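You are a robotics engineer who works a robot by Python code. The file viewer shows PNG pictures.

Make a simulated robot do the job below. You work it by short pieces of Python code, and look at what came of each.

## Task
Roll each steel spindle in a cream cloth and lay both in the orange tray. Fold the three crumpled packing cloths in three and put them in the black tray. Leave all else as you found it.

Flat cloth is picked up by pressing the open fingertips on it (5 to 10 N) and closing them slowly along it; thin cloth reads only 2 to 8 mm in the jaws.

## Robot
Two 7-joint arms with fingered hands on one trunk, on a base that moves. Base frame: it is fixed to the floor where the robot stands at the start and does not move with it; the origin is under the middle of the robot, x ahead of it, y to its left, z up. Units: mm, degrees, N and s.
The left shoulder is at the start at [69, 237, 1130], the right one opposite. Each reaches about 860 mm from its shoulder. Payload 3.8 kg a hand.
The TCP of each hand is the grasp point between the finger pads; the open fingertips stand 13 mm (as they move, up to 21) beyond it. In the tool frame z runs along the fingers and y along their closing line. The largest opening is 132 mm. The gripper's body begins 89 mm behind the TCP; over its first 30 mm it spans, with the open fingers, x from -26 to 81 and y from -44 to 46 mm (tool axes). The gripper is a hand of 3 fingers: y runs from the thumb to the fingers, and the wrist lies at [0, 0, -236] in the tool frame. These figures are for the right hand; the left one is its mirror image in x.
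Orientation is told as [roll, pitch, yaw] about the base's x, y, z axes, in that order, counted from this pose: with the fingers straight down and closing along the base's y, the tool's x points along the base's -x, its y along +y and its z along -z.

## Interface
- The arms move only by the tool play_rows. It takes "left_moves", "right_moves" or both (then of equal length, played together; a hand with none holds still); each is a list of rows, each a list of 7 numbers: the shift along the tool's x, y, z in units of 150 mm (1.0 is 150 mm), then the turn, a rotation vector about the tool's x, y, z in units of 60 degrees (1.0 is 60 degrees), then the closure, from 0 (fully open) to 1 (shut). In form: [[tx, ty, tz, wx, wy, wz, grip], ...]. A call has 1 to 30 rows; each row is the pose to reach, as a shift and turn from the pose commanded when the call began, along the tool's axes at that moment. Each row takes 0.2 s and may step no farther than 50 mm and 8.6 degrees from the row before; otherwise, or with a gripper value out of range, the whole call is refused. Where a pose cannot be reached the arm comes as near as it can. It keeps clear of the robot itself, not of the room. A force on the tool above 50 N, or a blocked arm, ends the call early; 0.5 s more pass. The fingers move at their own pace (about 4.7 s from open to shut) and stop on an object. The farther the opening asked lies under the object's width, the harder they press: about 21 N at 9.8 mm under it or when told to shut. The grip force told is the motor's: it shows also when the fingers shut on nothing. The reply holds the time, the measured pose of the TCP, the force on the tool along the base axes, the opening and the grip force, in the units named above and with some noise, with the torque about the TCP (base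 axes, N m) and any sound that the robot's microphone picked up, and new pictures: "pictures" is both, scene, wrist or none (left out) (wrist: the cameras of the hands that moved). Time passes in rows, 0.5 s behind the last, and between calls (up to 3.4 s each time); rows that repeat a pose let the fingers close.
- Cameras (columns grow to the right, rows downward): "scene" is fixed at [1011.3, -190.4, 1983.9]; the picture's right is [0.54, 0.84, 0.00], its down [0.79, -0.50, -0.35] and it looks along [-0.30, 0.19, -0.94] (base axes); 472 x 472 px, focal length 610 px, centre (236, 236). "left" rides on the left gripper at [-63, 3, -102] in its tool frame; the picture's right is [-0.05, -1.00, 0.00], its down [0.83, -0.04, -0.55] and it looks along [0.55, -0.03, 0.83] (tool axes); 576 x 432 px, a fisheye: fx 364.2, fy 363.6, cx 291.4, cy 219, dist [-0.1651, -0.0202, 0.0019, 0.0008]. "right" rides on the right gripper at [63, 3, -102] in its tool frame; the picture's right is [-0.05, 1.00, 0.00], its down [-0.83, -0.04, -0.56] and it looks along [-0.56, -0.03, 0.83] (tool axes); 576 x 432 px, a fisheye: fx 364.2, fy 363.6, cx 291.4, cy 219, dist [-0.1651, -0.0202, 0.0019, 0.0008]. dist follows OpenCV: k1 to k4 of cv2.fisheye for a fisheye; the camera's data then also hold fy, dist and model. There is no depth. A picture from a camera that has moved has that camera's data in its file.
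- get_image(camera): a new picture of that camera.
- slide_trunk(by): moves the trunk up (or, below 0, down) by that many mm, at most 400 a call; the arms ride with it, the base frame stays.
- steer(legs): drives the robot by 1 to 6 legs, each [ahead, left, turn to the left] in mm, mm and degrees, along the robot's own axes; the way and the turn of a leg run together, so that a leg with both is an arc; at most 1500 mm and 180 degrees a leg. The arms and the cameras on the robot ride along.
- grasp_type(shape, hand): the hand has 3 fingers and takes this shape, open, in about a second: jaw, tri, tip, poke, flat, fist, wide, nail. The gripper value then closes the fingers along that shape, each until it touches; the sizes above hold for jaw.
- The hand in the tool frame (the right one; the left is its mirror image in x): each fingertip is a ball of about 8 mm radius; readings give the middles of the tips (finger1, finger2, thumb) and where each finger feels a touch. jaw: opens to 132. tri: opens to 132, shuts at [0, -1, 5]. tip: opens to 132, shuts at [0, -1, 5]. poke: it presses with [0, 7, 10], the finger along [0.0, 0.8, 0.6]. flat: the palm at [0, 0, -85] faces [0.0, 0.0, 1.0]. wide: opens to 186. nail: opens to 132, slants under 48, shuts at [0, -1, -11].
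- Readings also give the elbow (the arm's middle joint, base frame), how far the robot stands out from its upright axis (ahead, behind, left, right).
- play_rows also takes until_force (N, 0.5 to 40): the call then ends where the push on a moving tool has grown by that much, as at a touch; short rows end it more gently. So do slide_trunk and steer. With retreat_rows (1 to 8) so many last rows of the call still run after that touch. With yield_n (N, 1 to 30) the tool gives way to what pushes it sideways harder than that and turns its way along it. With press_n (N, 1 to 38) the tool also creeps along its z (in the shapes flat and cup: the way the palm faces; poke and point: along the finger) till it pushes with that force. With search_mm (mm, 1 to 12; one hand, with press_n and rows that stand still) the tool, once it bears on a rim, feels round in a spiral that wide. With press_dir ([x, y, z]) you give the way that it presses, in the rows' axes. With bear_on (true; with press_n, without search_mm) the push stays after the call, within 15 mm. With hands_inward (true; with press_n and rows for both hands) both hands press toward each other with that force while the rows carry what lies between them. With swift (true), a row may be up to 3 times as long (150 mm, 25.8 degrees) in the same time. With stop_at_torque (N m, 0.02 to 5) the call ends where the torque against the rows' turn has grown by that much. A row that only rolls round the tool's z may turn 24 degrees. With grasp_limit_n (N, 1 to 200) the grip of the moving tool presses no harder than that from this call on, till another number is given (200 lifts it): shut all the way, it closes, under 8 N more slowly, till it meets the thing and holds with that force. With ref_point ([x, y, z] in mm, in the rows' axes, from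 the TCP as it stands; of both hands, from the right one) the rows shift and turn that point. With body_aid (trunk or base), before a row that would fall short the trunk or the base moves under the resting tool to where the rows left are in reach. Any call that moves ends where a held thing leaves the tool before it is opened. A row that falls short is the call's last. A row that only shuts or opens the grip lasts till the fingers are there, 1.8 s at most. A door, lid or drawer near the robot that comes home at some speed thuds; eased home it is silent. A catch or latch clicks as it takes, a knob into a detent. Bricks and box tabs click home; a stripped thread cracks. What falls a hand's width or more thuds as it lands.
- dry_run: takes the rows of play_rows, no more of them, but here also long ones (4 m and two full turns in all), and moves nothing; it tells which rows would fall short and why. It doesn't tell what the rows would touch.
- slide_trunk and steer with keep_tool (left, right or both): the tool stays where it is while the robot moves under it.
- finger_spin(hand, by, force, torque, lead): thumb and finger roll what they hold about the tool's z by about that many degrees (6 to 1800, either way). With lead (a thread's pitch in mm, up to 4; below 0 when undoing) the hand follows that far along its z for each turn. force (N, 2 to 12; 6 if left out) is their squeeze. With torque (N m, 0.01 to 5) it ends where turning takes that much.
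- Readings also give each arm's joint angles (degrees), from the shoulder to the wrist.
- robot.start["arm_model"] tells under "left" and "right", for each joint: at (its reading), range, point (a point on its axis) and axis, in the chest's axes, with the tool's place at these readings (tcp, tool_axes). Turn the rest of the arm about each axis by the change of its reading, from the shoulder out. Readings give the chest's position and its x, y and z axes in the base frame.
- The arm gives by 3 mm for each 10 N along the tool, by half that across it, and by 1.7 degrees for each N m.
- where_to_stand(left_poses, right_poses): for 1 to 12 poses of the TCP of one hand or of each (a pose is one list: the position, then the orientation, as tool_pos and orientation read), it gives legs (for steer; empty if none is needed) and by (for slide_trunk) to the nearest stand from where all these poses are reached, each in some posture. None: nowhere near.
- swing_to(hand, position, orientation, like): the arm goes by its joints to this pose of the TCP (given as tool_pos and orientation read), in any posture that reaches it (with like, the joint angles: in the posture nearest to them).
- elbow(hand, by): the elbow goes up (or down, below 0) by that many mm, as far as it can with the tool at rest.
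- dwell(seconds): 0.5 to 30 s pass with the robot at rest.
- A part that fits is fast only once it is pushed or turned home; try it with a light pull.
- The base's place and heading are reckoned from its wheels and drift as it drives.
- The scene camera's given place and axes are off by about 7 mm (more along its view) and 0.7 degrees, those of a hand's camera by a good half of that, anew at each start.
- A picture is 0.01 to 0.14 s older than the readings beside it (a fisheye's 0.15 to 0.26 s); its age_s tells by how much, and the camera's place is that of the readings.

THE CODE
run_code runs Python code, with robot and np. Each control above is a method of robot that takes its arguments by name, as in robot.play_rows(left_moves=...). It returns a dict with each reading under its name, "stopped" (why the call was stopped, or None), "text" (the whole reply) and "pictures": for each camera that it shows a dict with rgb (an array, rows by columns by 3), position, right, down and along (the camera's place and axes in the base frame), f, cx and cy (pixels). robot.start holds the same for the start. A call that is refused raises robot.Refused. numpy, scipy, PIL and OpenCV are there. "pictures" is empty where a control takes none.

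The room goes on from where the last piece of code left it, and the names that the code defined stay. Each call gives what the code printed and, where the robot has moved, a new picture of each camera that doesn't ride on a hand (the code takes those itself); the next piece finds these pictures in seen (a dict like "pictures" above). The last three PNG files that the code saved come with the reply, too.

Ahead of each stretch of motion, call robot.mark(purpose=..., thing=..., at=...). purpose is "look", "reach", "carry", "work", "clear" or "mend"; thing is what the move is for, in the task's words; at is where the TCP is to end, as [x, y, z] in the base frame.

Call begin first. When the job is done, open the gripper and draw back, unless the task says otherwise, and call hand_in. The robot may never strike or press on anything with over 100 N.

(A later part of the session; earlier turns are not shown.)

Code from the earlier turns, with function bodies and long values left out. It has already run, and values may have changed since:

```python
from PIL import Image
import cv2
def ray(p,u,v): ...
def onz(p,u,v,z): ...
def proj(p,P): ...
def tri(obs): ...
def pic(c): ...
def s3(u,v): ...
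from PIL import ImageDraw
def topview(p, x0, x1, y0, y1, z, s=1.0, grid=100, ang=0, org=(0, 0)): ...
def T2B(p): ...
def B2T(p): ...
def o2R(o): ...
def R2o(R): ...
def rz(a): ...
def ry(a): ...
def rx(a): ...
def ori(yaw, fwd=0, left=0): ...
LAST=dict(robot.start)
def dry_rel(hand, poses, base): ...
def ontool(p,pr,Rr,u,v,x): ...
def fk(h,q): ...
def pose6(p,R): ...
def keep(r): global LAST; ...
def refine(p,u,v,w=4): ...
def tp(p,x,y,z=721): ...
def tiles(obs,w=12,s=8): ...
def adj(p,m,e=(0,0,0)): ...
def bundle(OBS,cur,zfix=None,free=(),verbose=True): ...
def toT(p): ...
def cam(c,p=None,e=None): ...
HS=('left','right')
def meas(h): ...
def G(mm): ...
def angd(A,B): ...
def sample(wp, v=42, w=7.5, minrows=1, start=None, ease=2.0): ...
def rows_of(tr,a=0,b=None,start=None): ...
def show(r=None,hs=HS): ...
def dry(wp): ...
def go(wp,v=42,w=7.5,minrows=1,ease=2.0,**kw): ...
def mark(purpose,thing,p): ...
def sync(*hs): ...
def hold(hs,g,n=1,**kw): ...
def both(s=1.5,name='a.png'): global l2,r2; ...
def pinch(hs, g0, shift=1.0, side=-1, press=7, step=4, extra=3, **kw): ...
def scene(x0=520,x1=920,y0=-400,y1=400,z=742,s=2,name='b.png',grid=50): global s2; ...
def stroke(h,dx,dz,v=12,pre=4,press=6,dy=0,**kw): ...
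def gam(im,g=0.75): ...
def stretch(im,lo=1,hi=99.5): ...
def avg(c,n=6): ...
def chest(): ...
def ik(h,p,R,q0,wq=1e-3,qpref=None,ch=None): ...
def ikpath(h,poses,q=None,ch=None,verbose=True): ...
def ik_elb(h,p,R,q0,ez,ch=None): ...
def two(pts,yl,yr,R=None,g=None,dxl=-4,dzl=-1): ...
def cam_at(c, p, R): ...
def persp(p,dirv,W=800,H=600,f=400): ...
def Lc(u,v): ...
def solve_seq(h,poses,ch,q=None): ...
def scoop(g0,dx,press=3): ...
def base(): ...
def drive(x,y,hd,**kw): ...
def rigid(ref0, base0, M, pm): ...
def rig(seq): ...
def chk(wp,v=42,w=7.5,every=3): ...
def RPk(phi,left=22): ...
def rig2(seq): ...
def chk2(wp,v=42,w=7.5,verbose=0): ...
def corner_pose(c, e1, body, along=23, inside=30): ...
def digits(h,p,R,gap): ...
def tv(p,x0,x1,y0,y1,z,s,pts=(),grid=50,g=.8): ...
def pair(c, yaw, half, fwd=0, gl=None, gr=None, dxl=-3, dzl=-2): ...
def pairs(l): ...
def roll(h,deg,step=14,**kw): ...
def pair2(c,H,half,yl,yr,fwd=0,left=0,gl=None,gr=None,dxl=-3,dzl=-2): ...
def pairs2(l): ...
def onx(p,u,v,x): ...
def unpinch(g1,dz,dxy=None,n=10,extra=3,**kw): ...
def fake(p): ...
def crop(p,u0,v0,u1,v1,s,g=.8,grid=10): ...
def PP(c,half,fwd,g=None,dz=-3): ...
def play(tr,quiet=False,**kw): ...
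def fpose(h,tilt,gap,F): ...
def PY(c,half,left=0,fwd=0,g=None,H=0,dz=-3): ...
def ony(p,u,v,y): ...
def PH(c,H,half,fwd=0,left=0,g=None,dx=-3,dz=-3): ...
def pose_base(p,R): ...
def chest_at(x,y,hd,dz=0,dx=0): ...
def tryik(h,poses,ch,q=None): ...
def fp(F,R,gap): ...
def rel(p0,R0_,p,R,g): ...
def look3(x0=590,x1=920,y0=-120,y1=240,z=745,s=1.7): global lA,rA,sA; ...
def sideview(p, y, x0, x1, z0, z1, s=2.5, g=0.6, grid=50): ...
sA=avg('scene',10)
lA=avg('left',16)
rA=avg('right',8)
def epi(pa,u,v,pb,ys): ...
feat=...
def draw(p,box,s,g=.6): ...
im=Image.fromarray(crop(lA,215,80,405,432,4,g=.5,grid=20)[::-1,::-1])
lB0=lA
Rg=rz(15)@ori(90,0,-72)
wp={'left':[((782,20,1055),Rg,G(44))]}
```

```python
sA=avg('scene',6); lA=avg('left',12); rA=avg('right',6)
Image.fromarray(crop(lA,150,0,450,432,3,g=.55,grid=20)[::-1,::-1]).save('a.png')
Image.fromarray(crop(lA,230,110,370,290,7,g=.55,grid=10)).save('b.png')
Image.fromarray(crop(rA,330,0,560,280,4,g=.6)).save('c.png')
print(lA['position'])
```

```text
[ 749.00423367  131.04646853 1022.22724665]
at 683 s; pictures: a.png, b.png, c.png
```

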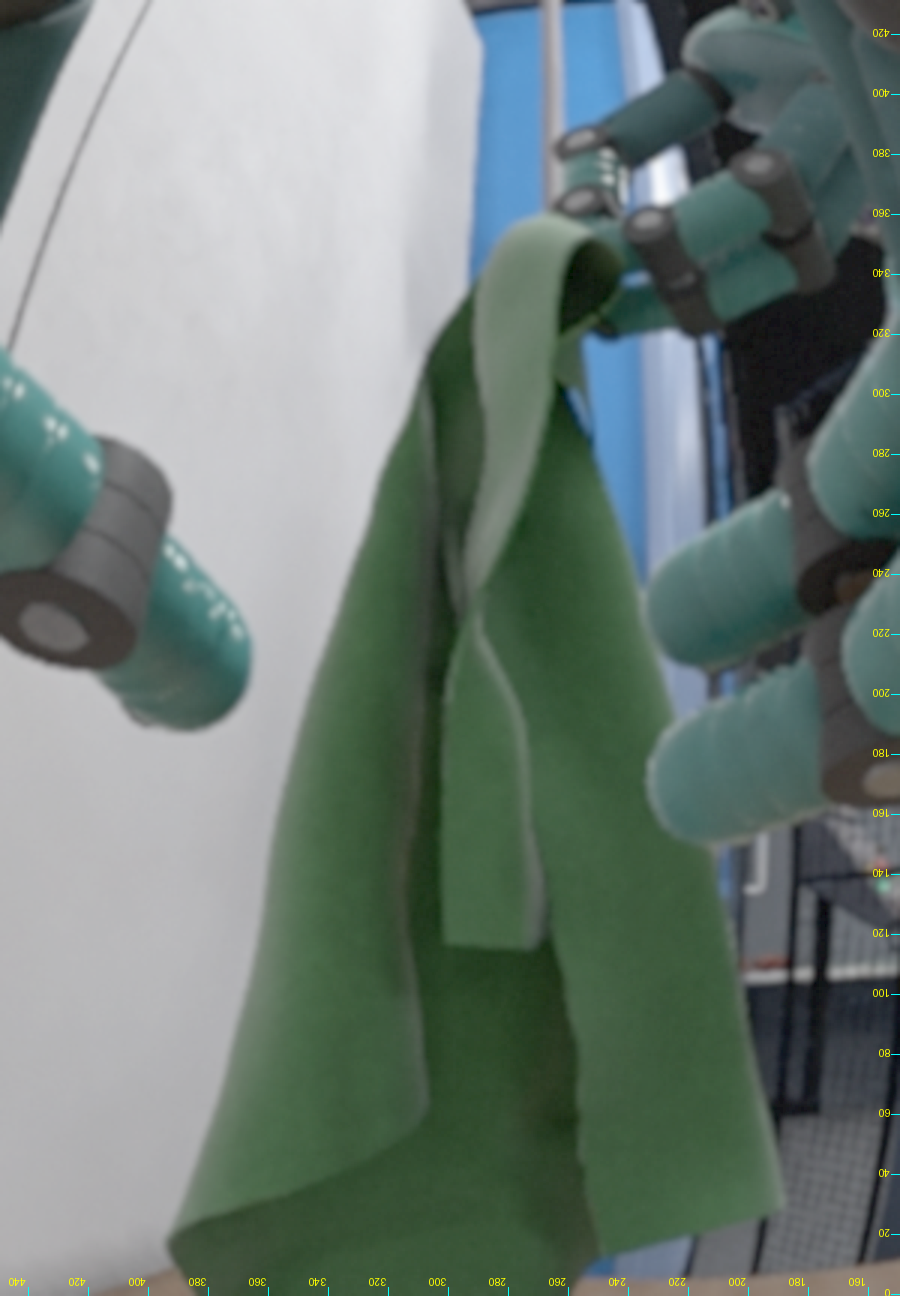

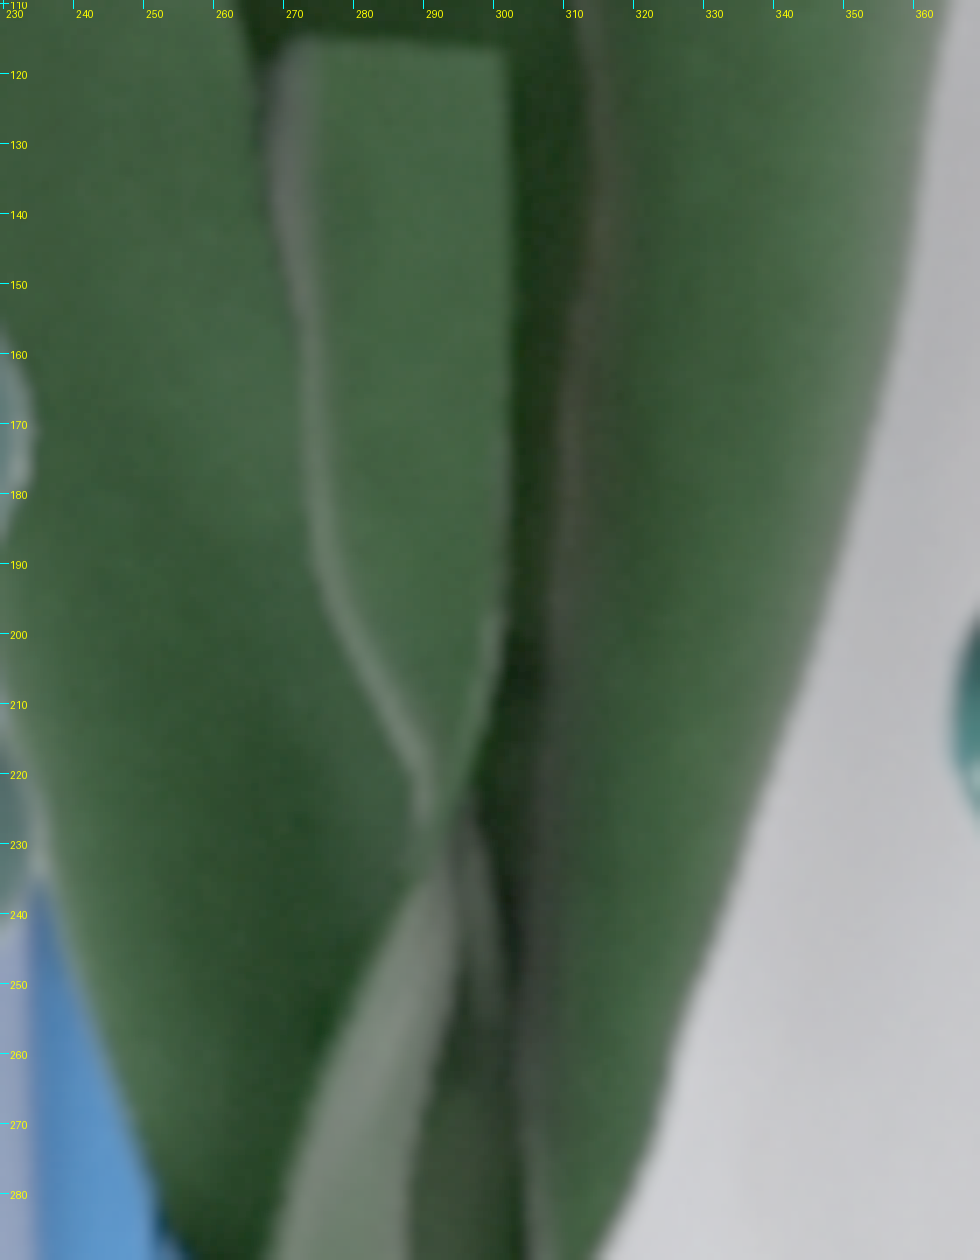

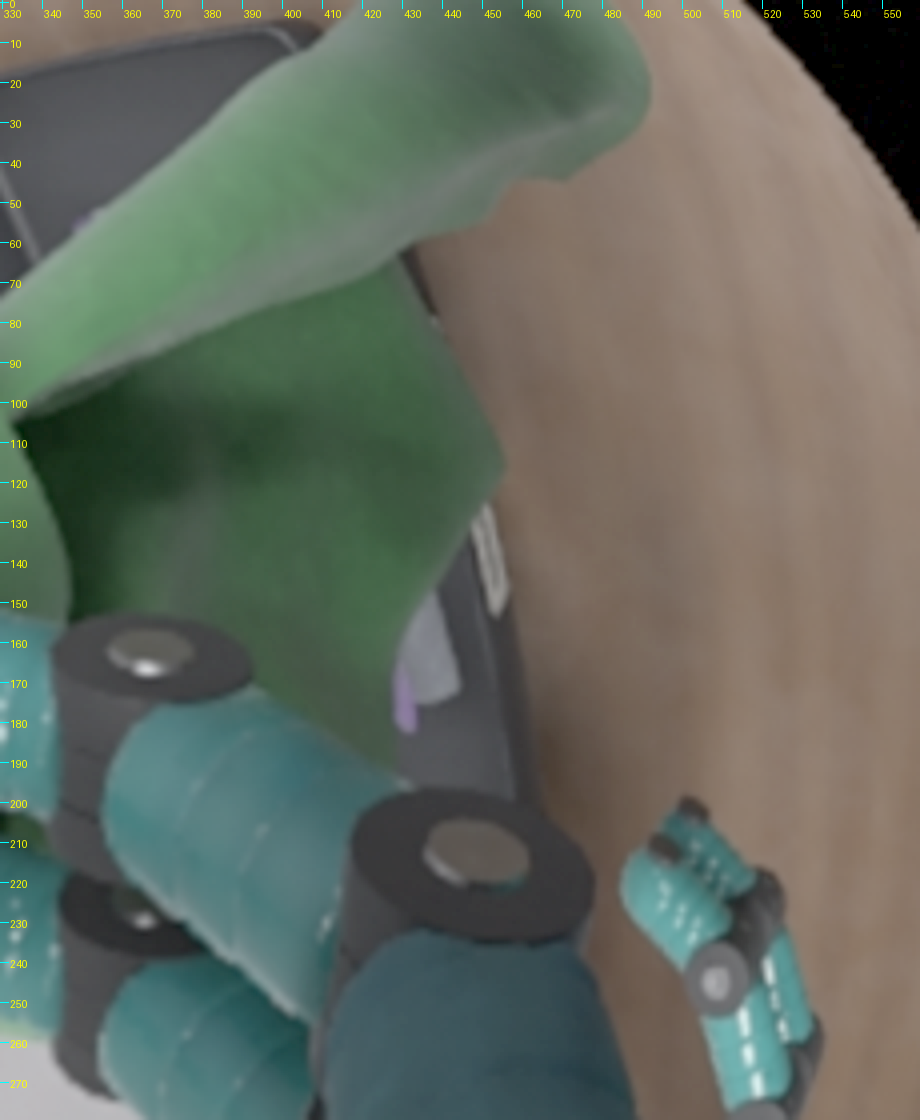

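```python
lB1=lA
print('G4',tri([(lB0,300,278),(lB1,301.5,116.5)]),tri([(lB0,300,278),(lB1,301.5,116.5),(rA,456,115)]))
print('turn',tri([(lB0,282,277.5),(lB1,272,114.7)]),tri([(lB0,282,277.5),(lB1,272,114.7),(rA,456,115)]))
print('C2',tri([(lB0,316,224),(lB1,307,58)]))
print('C3',tri([(lB0,272,173),(lB1,249,13)]))
print('C3b',tri([(lB0,234,175),(lB1,189,28)]))
print('twist',tri([(lB0,290,341),(lB1,291,226)]))
print('top',tri([(lB0,281,413),(lB1,267,360)]))
for y in (-55,-70,-90,-110): print('tip',y,ony(lB0,291,258,y).round(0),proj(lB1,ony(lB0,291,258,y)).round(0),proj(rA,ony(lB0,291,258,y)).round(0))
print([ (d.round(0),proj(rA,d)[0].round(0)) for d in digits('left',*meas('left'),LAST['left_finger_gap'])])
```

```text
G4 (array([ 809.8,  -62.5, 1016.6]), [0.2, 0.2]) (array([ 806.5,  -57.3, 1014.8]), [2.7, 2.7, 4.8])
turn (array([ 794.3,  -64.7, 1017. ]), [0.8, 0.8]) (array([ 795.9,  -61.8, 1017.6]), [1.3, 3.1, 4.3])
C2 (array([821.3, -90.3, 975.3]), [1.2, 1.2])
C3 (array([ 781.9, -113.7,  934.8]), [0.3, 0.3])
C3b (array([ 740.1, -147.9,  938.9]), [1.9, 1.9])
twist (array([ 805.9,  -62.6, 1078.7]), [2.0, 2.0])
top (array([ 801.6,  -90.6, 1197.7]), [1.6, 1.6])
tip -55 [801. -55. 998.] [[292.  82.]] [[462. 111.]]
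tip -70 [ 802.  -70. 1002.] [[285.  91.]] [[456.  97.]]
tip -90 [ 802.  -90. 1007.] [[278. 102.]] [[447.  76.]]
tip -110 [ 803. -110. 1013.] [[271. 111.]] [[437.  55.]]
[(array([ 755.,    3., 1062.]), array([503., 222.])), (array([ 753.,   10., 1039.]), array([510., 211.])), (array([ 814.,   23., 1051.]), array([447., 223.]))]
at 683 s; pictures: none, as the robot has not moved
```

```python
mark('reach','green packing cloth',(797,-72,1046))
go({'left':[((790,-30,1053),Rg,G(44)),((797,-72,1047),Rg,G(44))]},v=[22,16])
l1=avg('left',3)
r=hold('left',1.0,2)
l2=avg('left',3);r2=avg('right',3)
Image.fromarray(np.hstack([crop(p,170,40,430,400,3,g=.55,grid=20)[::-1,::-1] for p in (l1,l2)])).save('a.png')
Image.fromarray(crop(r2,330,0,560,280,4,g=.6)).save('c.png')
```

```text
t 684.8 stopped: None
 left: p [ 798.3  -74.1 1043.7] cmd err [ 1.3 -2.1 -3.3] 0.4deg F [-0.5 -0.1 -0.6] gap 45.8 grip 0.0 elbow [ 684.  432. 1073.] q [89.5, 58.9, -55.6, 124.3, -111.7, 29.0, 110.4]
 > left joints allow a turn about the tool's z of: [340.0, -110.0]
t 688.0 stopped: None
 left: p [ 798.3  -73.6 1043.7] cmd err [ 1.3 -1.6 -3.3] 0.4deg F [-0.5 -0.3 -0.6] gap 0.0 grip 20.7 elbow [ 683.  434. 1073.] q [89.5, 58.9, -55.5, 124.3, -111.7, 29.0, 110.4]
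 > left joints allow a turn about the tool's z of: [340.0, -110.0]
at 688 s; pictures: scene, a.png, c.png
```

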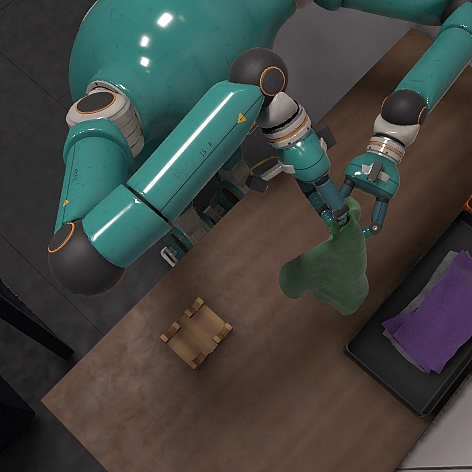

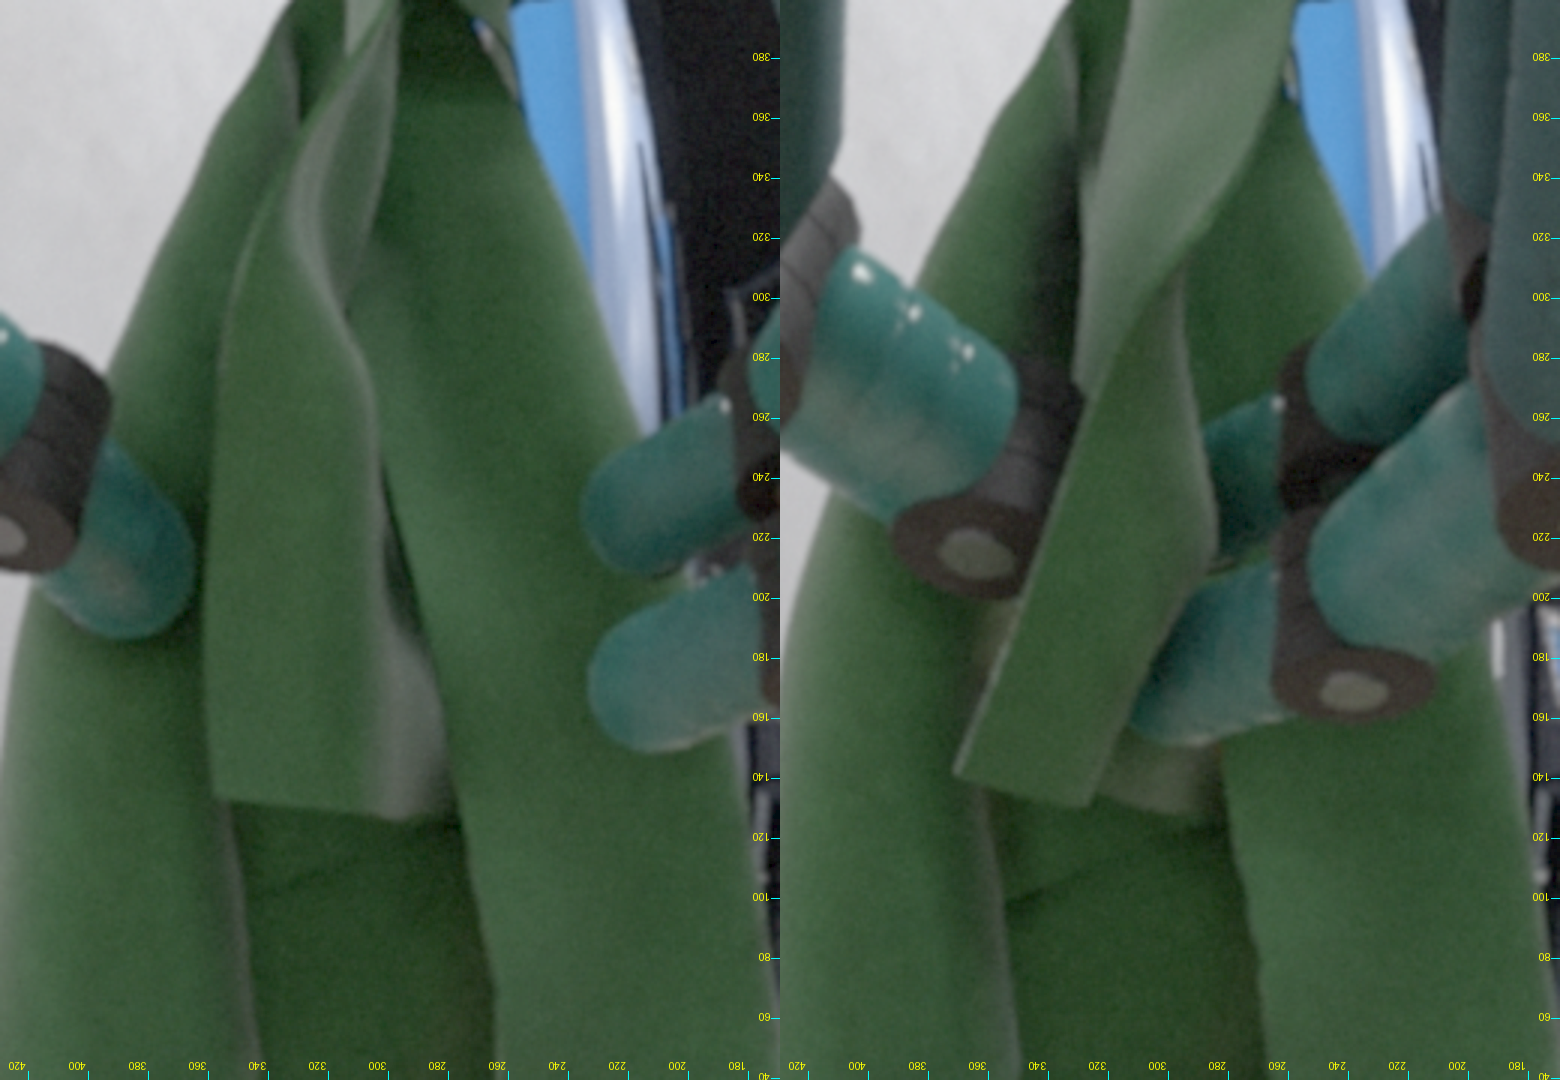

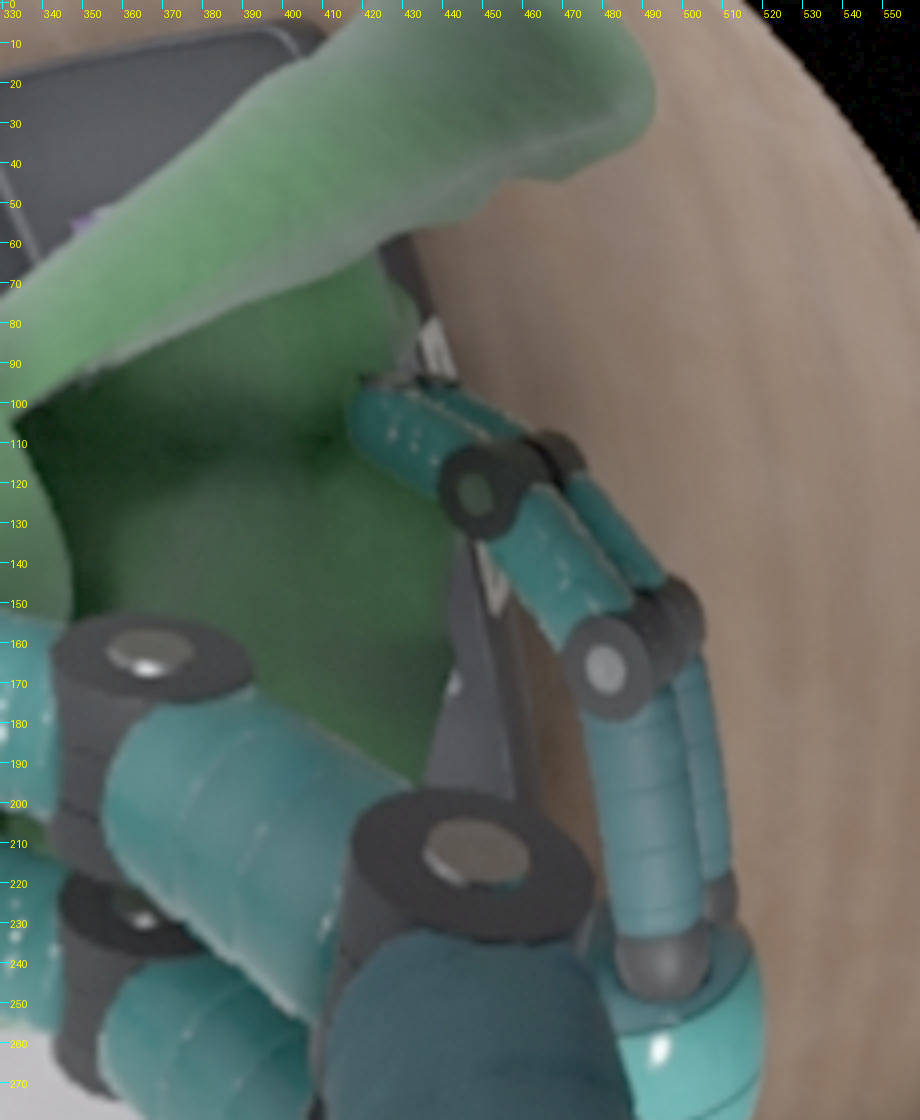

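```python
wp={'left':[((803,-15,1072),ori(85,8,-48),1.0),((830,-40,1098),ori(52,18,-16),1.0),((853,-120,1100),ori(0,22,0),1.0)],
    'right':[((778,-135,1162),ori(62,36),1.0),((728,-165,1118),ori(46,29),1.0),((679,-120,1103),ori(0,24),1.0)]}
o=chk2(wp,v=26,verbose=3)
r=dry(wp)
```

```text
left 20 rows; maxerr 0.0 at 1 margins [31. 44. 74. 20. 61. 19. 69.] elbow min [ 675.  165. 1091.] max [ 715.  448. 1259.] q end [139.  21. -73.  69. -89.  96. -11.]
    0 [ 797.  -61. 1051.] [  92.   62.  -56.  124. -103.   30.  103.] [ 679.  441. 1091.] 0.0
    3 [ 802.  -16. 1070.] [102.  64. -53. 116. -78.  54.  78.] [ 681.  438. 1142.] 0.0
    6 [ 812.  -20. 1085.] [114.  57. -57. 108. -78.  70.  66.] [ 702.  390. 1184.] 0.0
    9 [ 825.  -33. 1096.] [125.  49. -63. 100. -82.  82.  55.] [ 712.  333. 1223.] 0.0
    12 [ 835.  -50. 1099.] [130.  41. -67.  93. -85.  89.  38.] [ 715.  284. 1242.] 0.0
    15 [ 844.  -78. 1100.] [134.  32. -70.  82. -86.  93.  15.] [ 712.  232. 1252.] 0.0
    18 [ 852. -113. 1100.] [138.  23. -73.  71. -89.  96.  -7.] [ 700.  175. 1258.] 0.0
right 20 rows; maxerr 0.0 at 18 margins [29. 64. 81.  6. 52. 16. 95.] elbow min [ 576. -455. 1261.] max [ 618. -400. 1290.] q end [141.  75. -66. 138. 112. -94.   6.]
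    0 [ 793. -114. 1193.] [139.  70. -63. 122.  92. -99. -77.] [ 618. -400. 1288.] 0.0
    3 [ 780. -133. 1164.] [136.  75. -63. 126.  96. -98. -71.] [ 608. -420. 1275.] 0.0
    6 [ 760. -150. 1142.] [134.  79. -62. 130.  99. -97. -64.] [ 595. -437. 1267.] 0.0
    9 [ 737. -163. 1123.] [133.  82. -62. 134. 103. -96. -56.] [ 581. -452. 1262.] 0.0
    12 [ 717. -163. 1113.] [134.  83. -62. 136. 106. -96. -42.] [ 577. -454. 1264.] 0.0
    15 [ 699. -150. 1106.] [137.  81. -64. 138. 109. -96. -20.] [ 584. -443. 1273.] 0.0
    18 [ 682. -125. 1103.] [140.  76. -65. 138. 112. -95.   2.] [ 597. -422. 1287.] 0.0
DRY: ['every row is in reach']
at 688 s; pictures: scene
```

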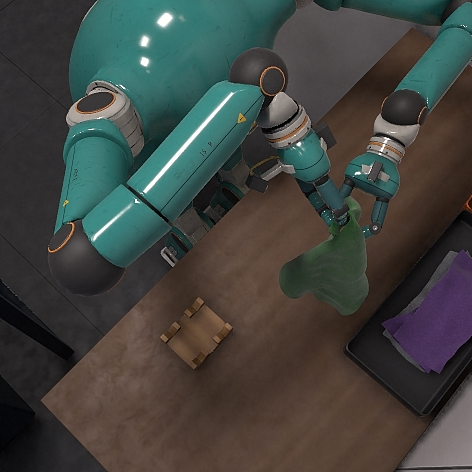

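```python
mark('work','green packing cloth',(853,-120,1100))
r=go(wp,v=26)
```

```text
t 692.7 stopped: None
 left: p [ 854.9 -121.2 1096.4] cmd err [ 1.9 -1.2 -3.6] 0.2deg F [-0.8 -0.3 -0.7] gap 0.0 grip 20.7 elbow [ 697.  164. 1260.] q [139.2, 20.9, -74.7, 68.5, -88.1, 94.9, -11.2]
 right: p [ 678.9 -119.9 1099.9] cmd err [-0.1  0.1 -3.1] 0.3deg F [ 0.3  0.2 -0.6] gap 5.2 grip 21.5 elbow [ 602. -417. 1287.] q [140.2, 74.6, -65.4, 138.3, 111.9, -94.3, 5.9]
 > left joints allow a turn about the tool's z of: [160.0, -180.0]
 > right joints allow a turn about the tool's z of: [170.0, -180.0]
at 693 s; pictures: scene
```

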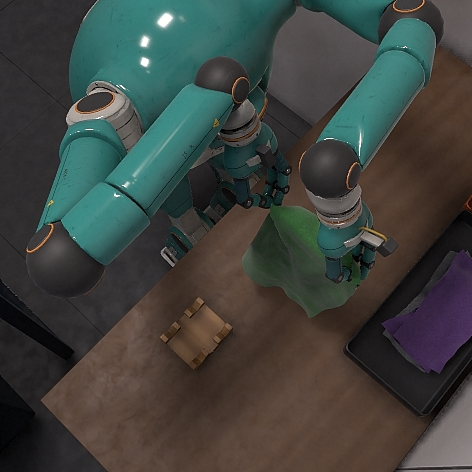

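```python
sA=avg('scene',6); lA=avg('left',5); rA=avg('right',5)
gam(Image.fromarray(np.hstack([lA['rgb'],rA['rgb']])).resize((1728,648),Image.LANCZOS),.7).save('a.png')
Image.fromarray(crop(sA,220,170,400,350,5,g=.6)).save('c.png')
```

```text
at 694 s; pictures: a.png, c.png
```

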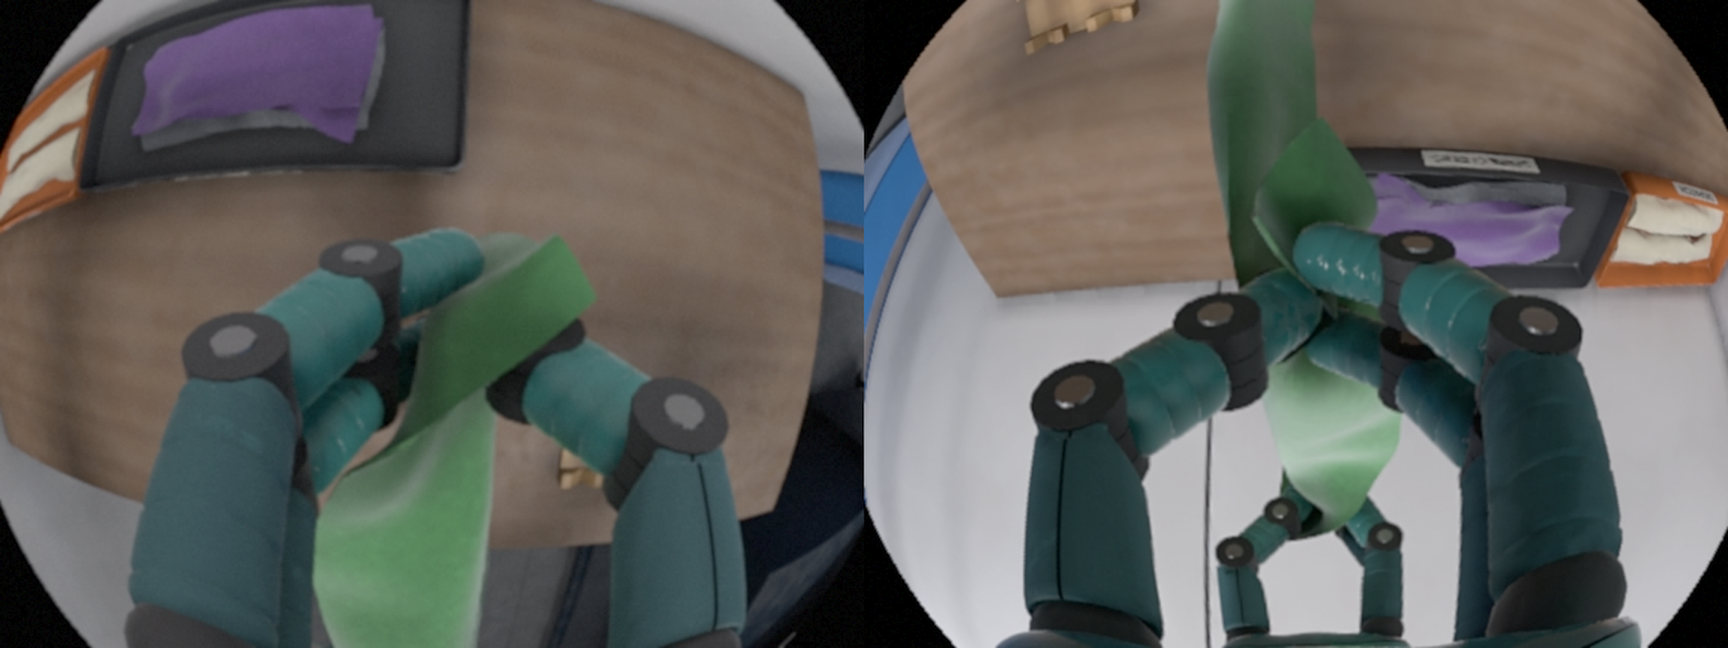

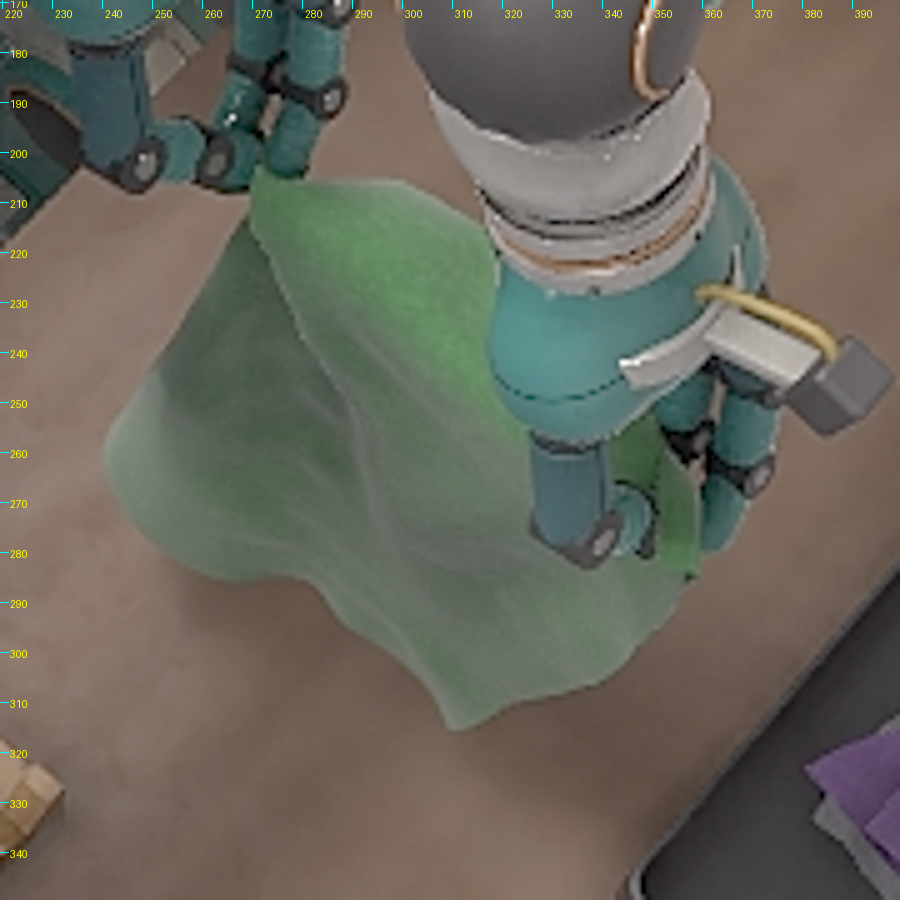

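```python
for uv in [(310,315),(240,260),(262,285),(280,285),(340,305),(357,286)]:
    print(uv,[onz(sA,*uv,z).round(0) for z in (800,830,900,1000)])
Image.fromarray(crop(rA,190,0,400,380,3,g=.55)).save('a.png')
Image.fromarray(crop(lA,180,130,420,432,4,g=.55)).save('b.png')
print(rA['position'],lA['position'])
for uv in [(232,60),(238,0),(300,0),(300,70)]:
    print('R',uv,[onx(rA,*uv,x).round(0) for x in (640,660,680)])
```

```text
(310, 315) [array([ 830., -137.,  800.]), array([ 833., -145.,  830.]), array([ 838., -163.,  900.]), array([ 847., -189., 1000.])]
(240, 260) [array([ 650., -147.,  800.]), array([ 657., -154.,  830.]), array([ 674., -172.,  900.]), array([ 697., -197., 1000.])]
(262, 285) [array([ 719., -156.,  800.]), array([ 724., -163.,  830.]), array([ 737., -180.,  900.]), array([ 754., -204., 1000.])]
(280, 285) [array([ 746., -131.,  800.]), array([ 750., -139.,  830.]), array([ 761., -158.,  900.]), array([ 777., -184., 1000.])]
(340, 305) [array([861., -81., 800.]), array([863., -91., 830.]), array([ 866., -112.,  900.]), array([ 872., -142., 1000.])]
(357, 286) [array([861., -28., 800.]), array([863., -38., 830.]), array([867., -63., 900.]), array([ 872.,  -98., 1000.])]
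[ 579.1715274  -116.40989361 1168.72088199] [ 878.74249776 -115.99610849 1215.05659883]
R (232, 60) [array([ 640., -137., 1067.]), array([ 660., -143., 1033.]), array([ 680., -150., 1000.])]
R (238, 0) [array([ 640., -143.,  997.]), array([ 660., -152.,  940.]), array([ 680., -160.,  883.])]
R (300, 0) [array([ 640., -112., 1005.]), array([ 660., -110.,  952.]), array([ 680., -109.,  898.])]
R (300, 70) [array([ 640., -115., 1077.]), array([ 660., -114., 1046.]), array([ 680., -113., 1016.])]
at 694 s; pictures: a.png, b.png
```

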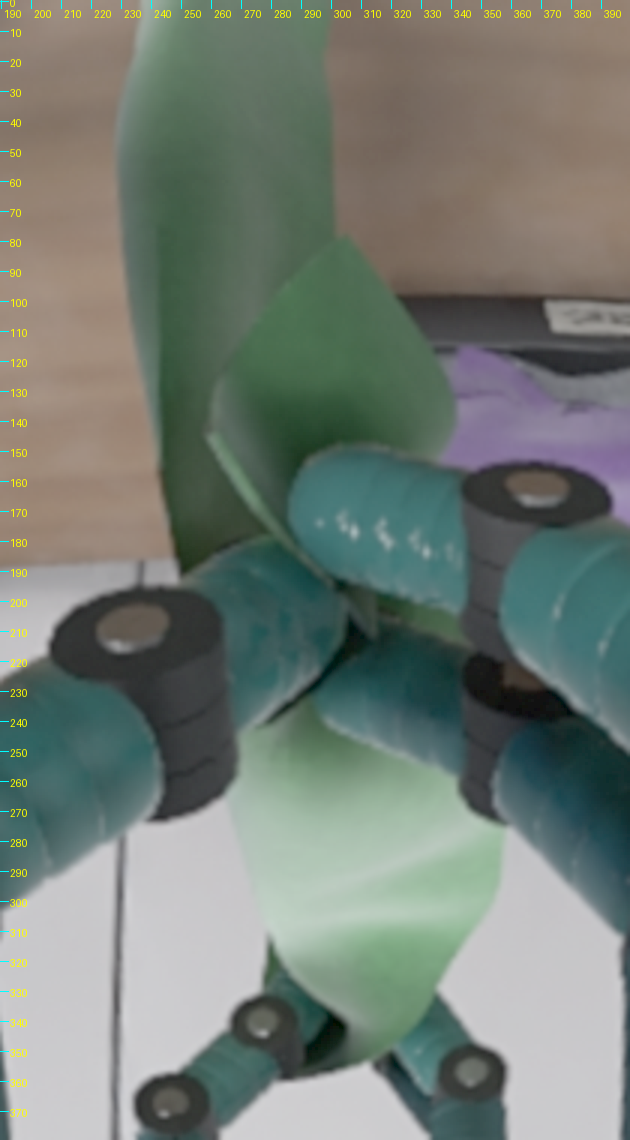

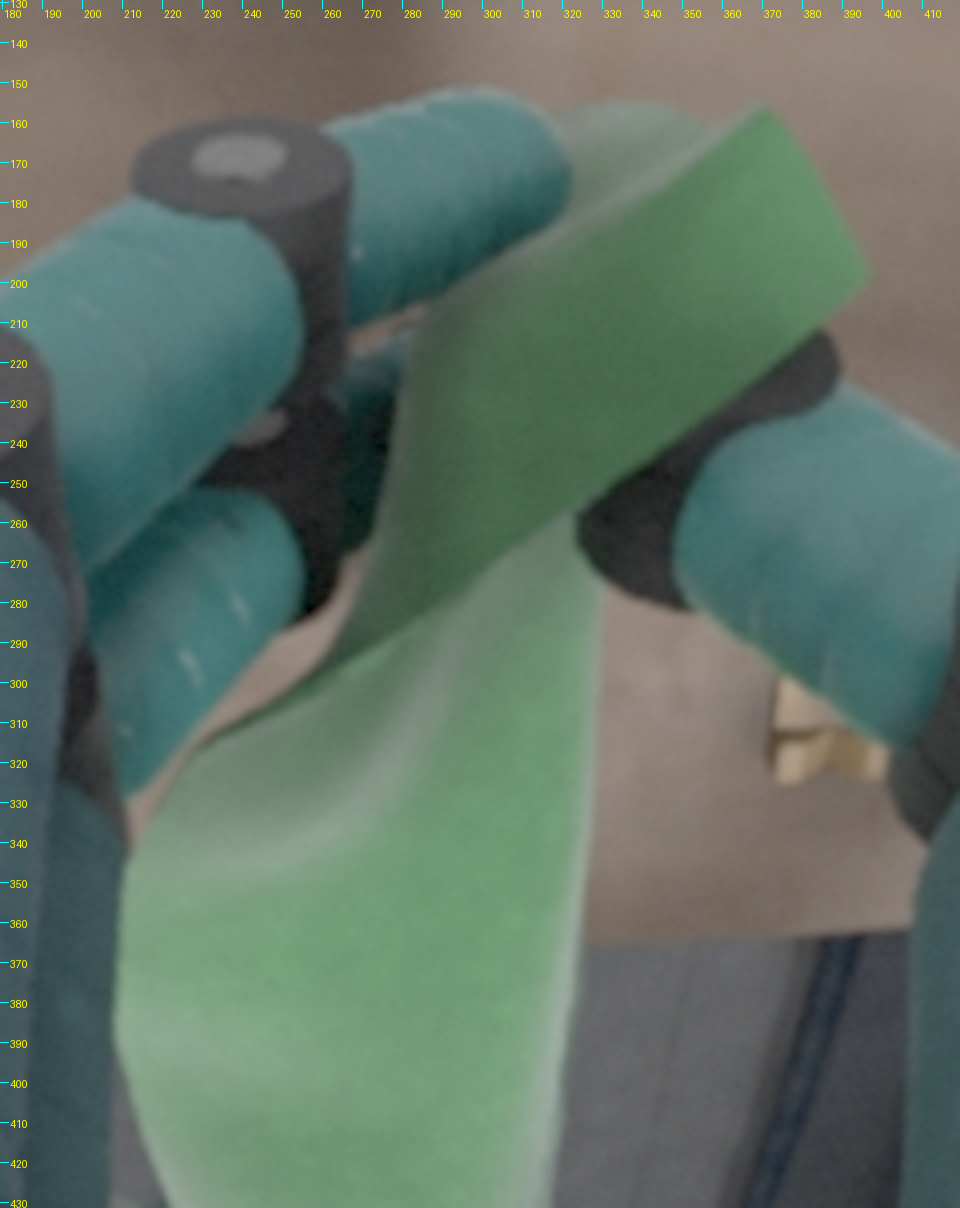

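```python
wp=pairs2([PY((763,-122,1045),92,0,15,1.0),PY((759,-70,1000),92,-3,10),PY((754,62,888),92,-8,3),PY((751,172,805),92,-12,0),PY((750,232,773),92,-13,0)])
o=chk2(wp,v=22)
mark('work','green packing cloth',(839,232,770))
r=go(wp,v=[20,22,24,22,18])
look3(570,920,-130,300,744,1.45)
```

```text
left 25 rows; maxerr 0.0 at 4 margins [ 32.  43.  70.  40.  76.  20. 130.] elbow min [ 639.  163. 1091.] max [ 734.  488. 1255.] q end [ 88.  72. -77. 102. -86.  63. -42.]
right 25 rows; maxerr 0.0 at 23 margins [ 31.  10.  55.   4.  52.  21. 151.] elbow min [ 603. -421. 1088.] max [ 7.240e+02 -1.000e+00  1.284e+03] q end [120. -13. -92.  58.  98. -86.   4.]
t 699.1 stopped: None
 left: p [838.1 231.9 766.7] cmd err [-0.9 -0.1 -3.3] 0.2deg F [-2.9 -0.3 -0.7] gap 0.0 grip 21.5 elbow [ 640.  486. 1091.] q [88.1, 72.0, -78.5, 101.4, -85.8, 62.3, -42.2]
 right: p [657.1 231.8 768.9] cmd err [-0.9 -0.2 -4.1] 0.2deg F [2.6 0.3 0. ] gap 5.2 grip 20.3 elbow [ 649.   -2. 1086.] q [118.9, -13.7, -92.3, 57.6, 97.5, -85.3, 4.0]
 > left joints allow a turn about the tool's z of: [130.0, -210.0]
 > right joints allow a turn about the tool's z of: [170.0, -170.0]
at 699 s; pictures: scene, a.png, b.png
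```

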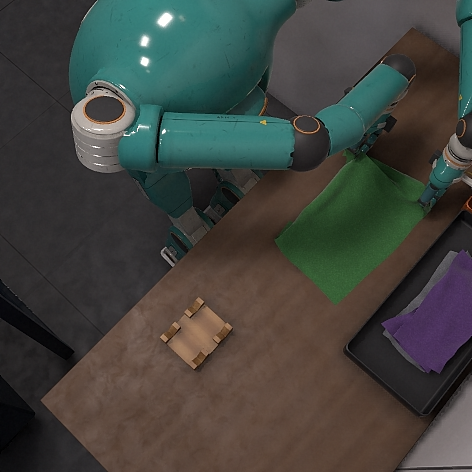

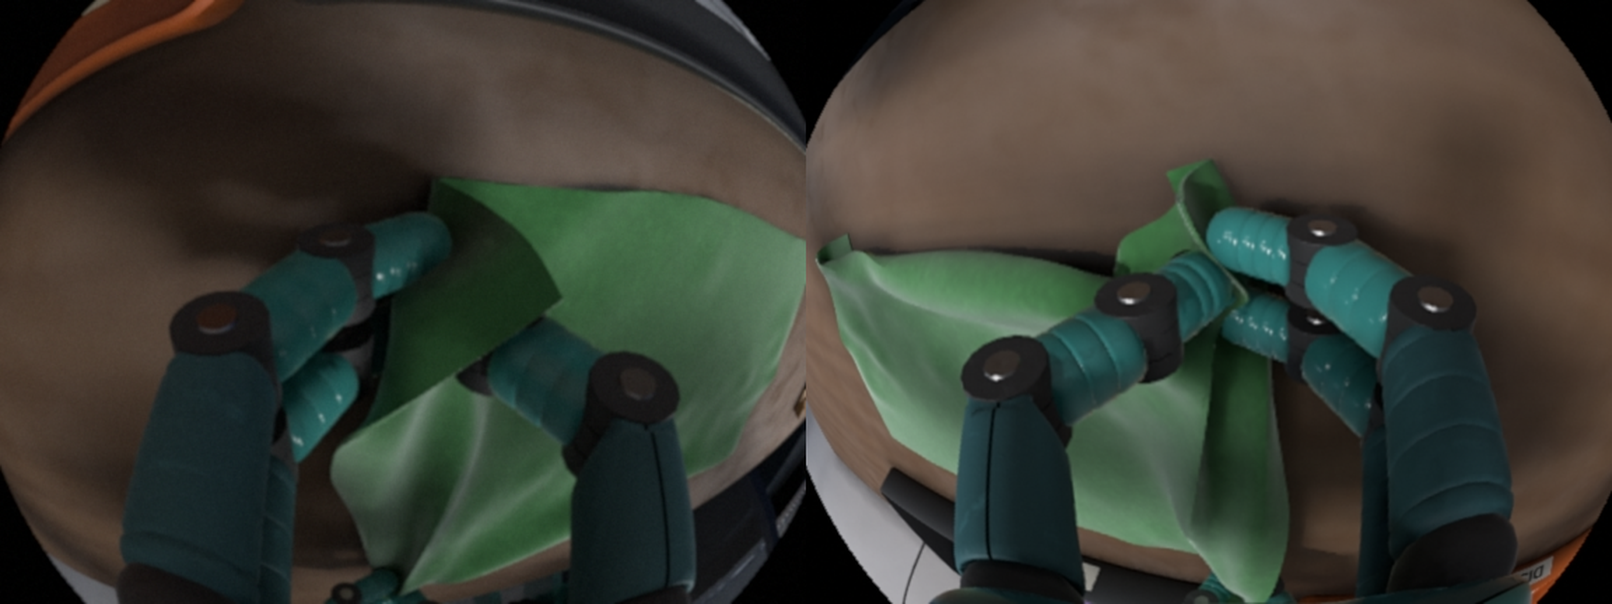

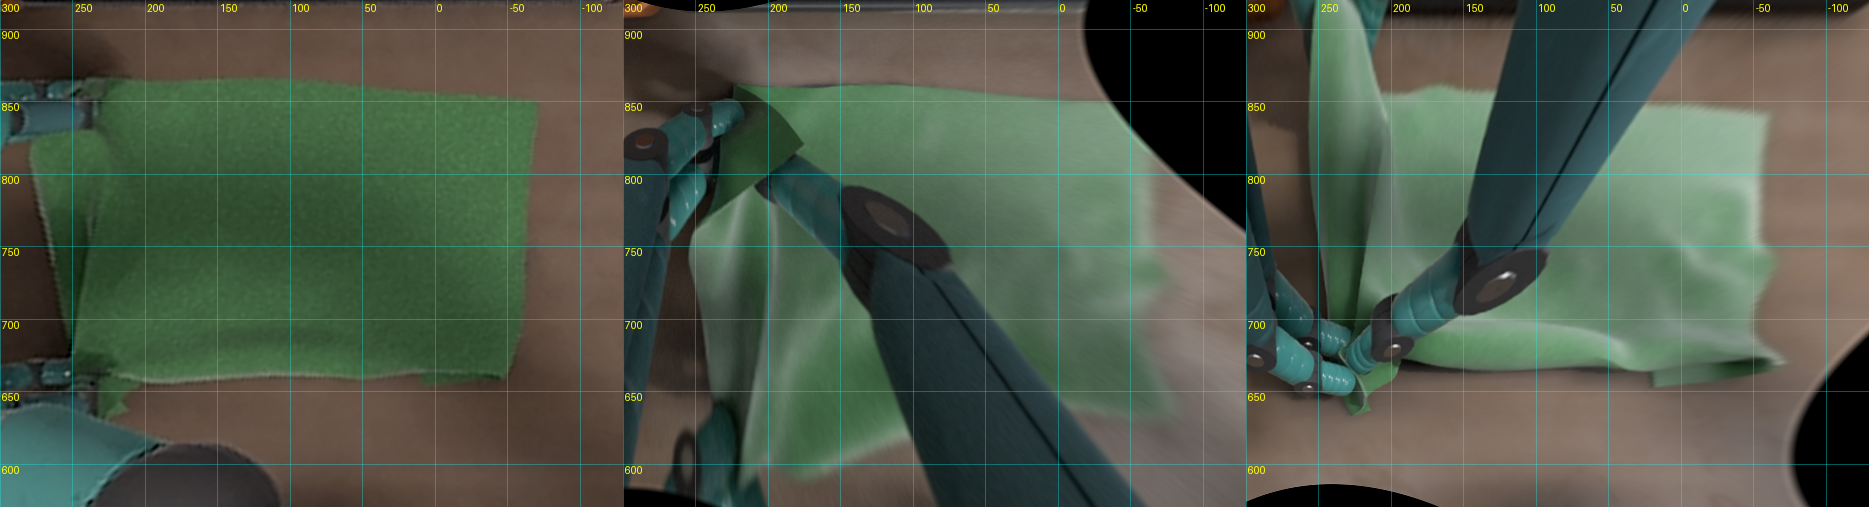

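```python
up=pairs2([PY((752,225,830),91.5,-8,0,1.0),PY((757,205,960),91.5,-3,8),PY((760,185,1075),91.5,0,17)])
dn=pairs2([PY((759,175,1040),91.5,2,15),PY((756,125,998),91.5,5,10),PY((753,-5,888),91.5,9,3),PY((751,-105,805),91.5,12,0),PY((750,-150,773),91.5,13,0)])
o=chk2({h:up[h]+dn[h] for h in HS},v=26,verbose=4)
r=dry({h:up[h]+dn[h] for h in HS})
if 'every row' in r['text'] and o['left'][1][:,1].max()<540:
    mark('mend','green packing cloth',(848,185,1072))
    go(up,v=30)
```

```text
left 31 rows; maxerr 4.5 at 30 margins [ 47.   5.  60.   9.  73.  20. 131.] elbow min [ 634.   18. 1056.] max [ 740.  486. 1227.] q end [113. -18. -87.  11. -91.  88. -36.]
    0 [839. 231. 783.] [ 90.  73. -78. 103. -86.  64. -41.] [ 641.  486. 1099.] 0.0
    4 [843. 217. 883.] [102.  74. -76. 108. -85.  77. -32.] [ 647.  477. 1147.] 0.0
    8 [846. 201. 989.] [114.  74. -72. 110. -83.  87. -26.] [ 649.  464. 1193.] 0.0
    12 [ 848.  182. 1065.] [123.  71. -70. 109. -83.  95. -23.] [ 655.  442. 1227.] 0.0
    16 [844. 116. 987.] [120.  56. -75. 104. -85.  95. -15.] [ 704.  375. 1201.] 0.0
    20 [842.  38. 921.] [118.  39. -80.  92. -88.  93. -11.] [ 734.  293. 1168.] 0.0
    24 [841. -40. 856.] [115.  22. -83.  73. -89.  92. -13.] [ 737.  200. 1126.] 0.0
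    28 [ 839. -119.  792.] [113.  -2. -86.  40. -90.  90. -24.] [ 693.   86. 1078.] 0.0
right 31 rows; maxerr 0.0 at 1 margins [ 25.  12.  56.   4.  60.  19. 148.] elbow min [ 605. -477. 1098.] max [ 722.   -9. 1282.] q end [ 91.  78. -89. 139.  72. -58.  -6.]
    0 [659. 231. 786.] [120. -11. -91.  61.  98. -85.   5.] [ 657.   -9. 1098.] 0.0
    4 [663. 217. 886.] [129.   1. -83.  79.  99. -87.  13.] [ 685.  -53. 1166.] 0.0
    8 [666. 201. 992.] [138.  10. -75.  88. 102. -91.  16.] [ 682.  -83. 1234.] 0.0
    12 [ 668.  182. 1068.] [144.  17. -70.  93. 103. -94.  18.] [ 672. -111. 1281.] 0.0
    16 [664. 116. 990.] [131.  29. -73. 113.  99. -85.  24.] [ 713. -191. 1230.] 0.0
    20 [662.  38. 924.] [120.  42. -76. 128.  92. -79.  23.] [ 721. -280. 1182.] 0.0
    24 [661. -40. 859.] [107.  57. -81. 138.  83. -72.  15.] [ 693. -373. 1138.] 0.0
    28 [ 659. -119.  795.] [ 95.  72. -87. 140.  75. -62.   0.] [ 632. -454. 1113.] 0.0
DRY: ['left hand would fall short: row 8 (row 8: the arm is stretched; short by 13.0 mm and 0.0 degrees; the last pose is in reach with the trunk moved by -150.0 mm; with body_aid the robot looks for a place from which the rows are in reach)']
at 699 s; pictures: scene
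```

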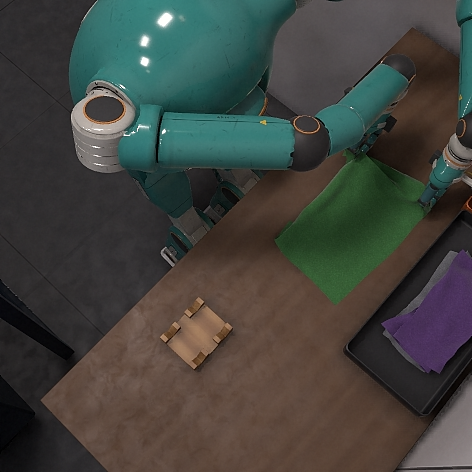

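```python
sA=avg('scene',6); lA=avg('left',5); rA=avg('right',5)
gam(Image.fromarray(np.hstack([lA['rgb'],rA['rgb']])).resize((1728,648),Image.LANCZOS),.7).save('a.png')
Image.fromarray(crop(sA,310,70,472,250,5,g=.6)).save('c.png')
```

```text
at 699 s; pictures: a.png, c.png
```

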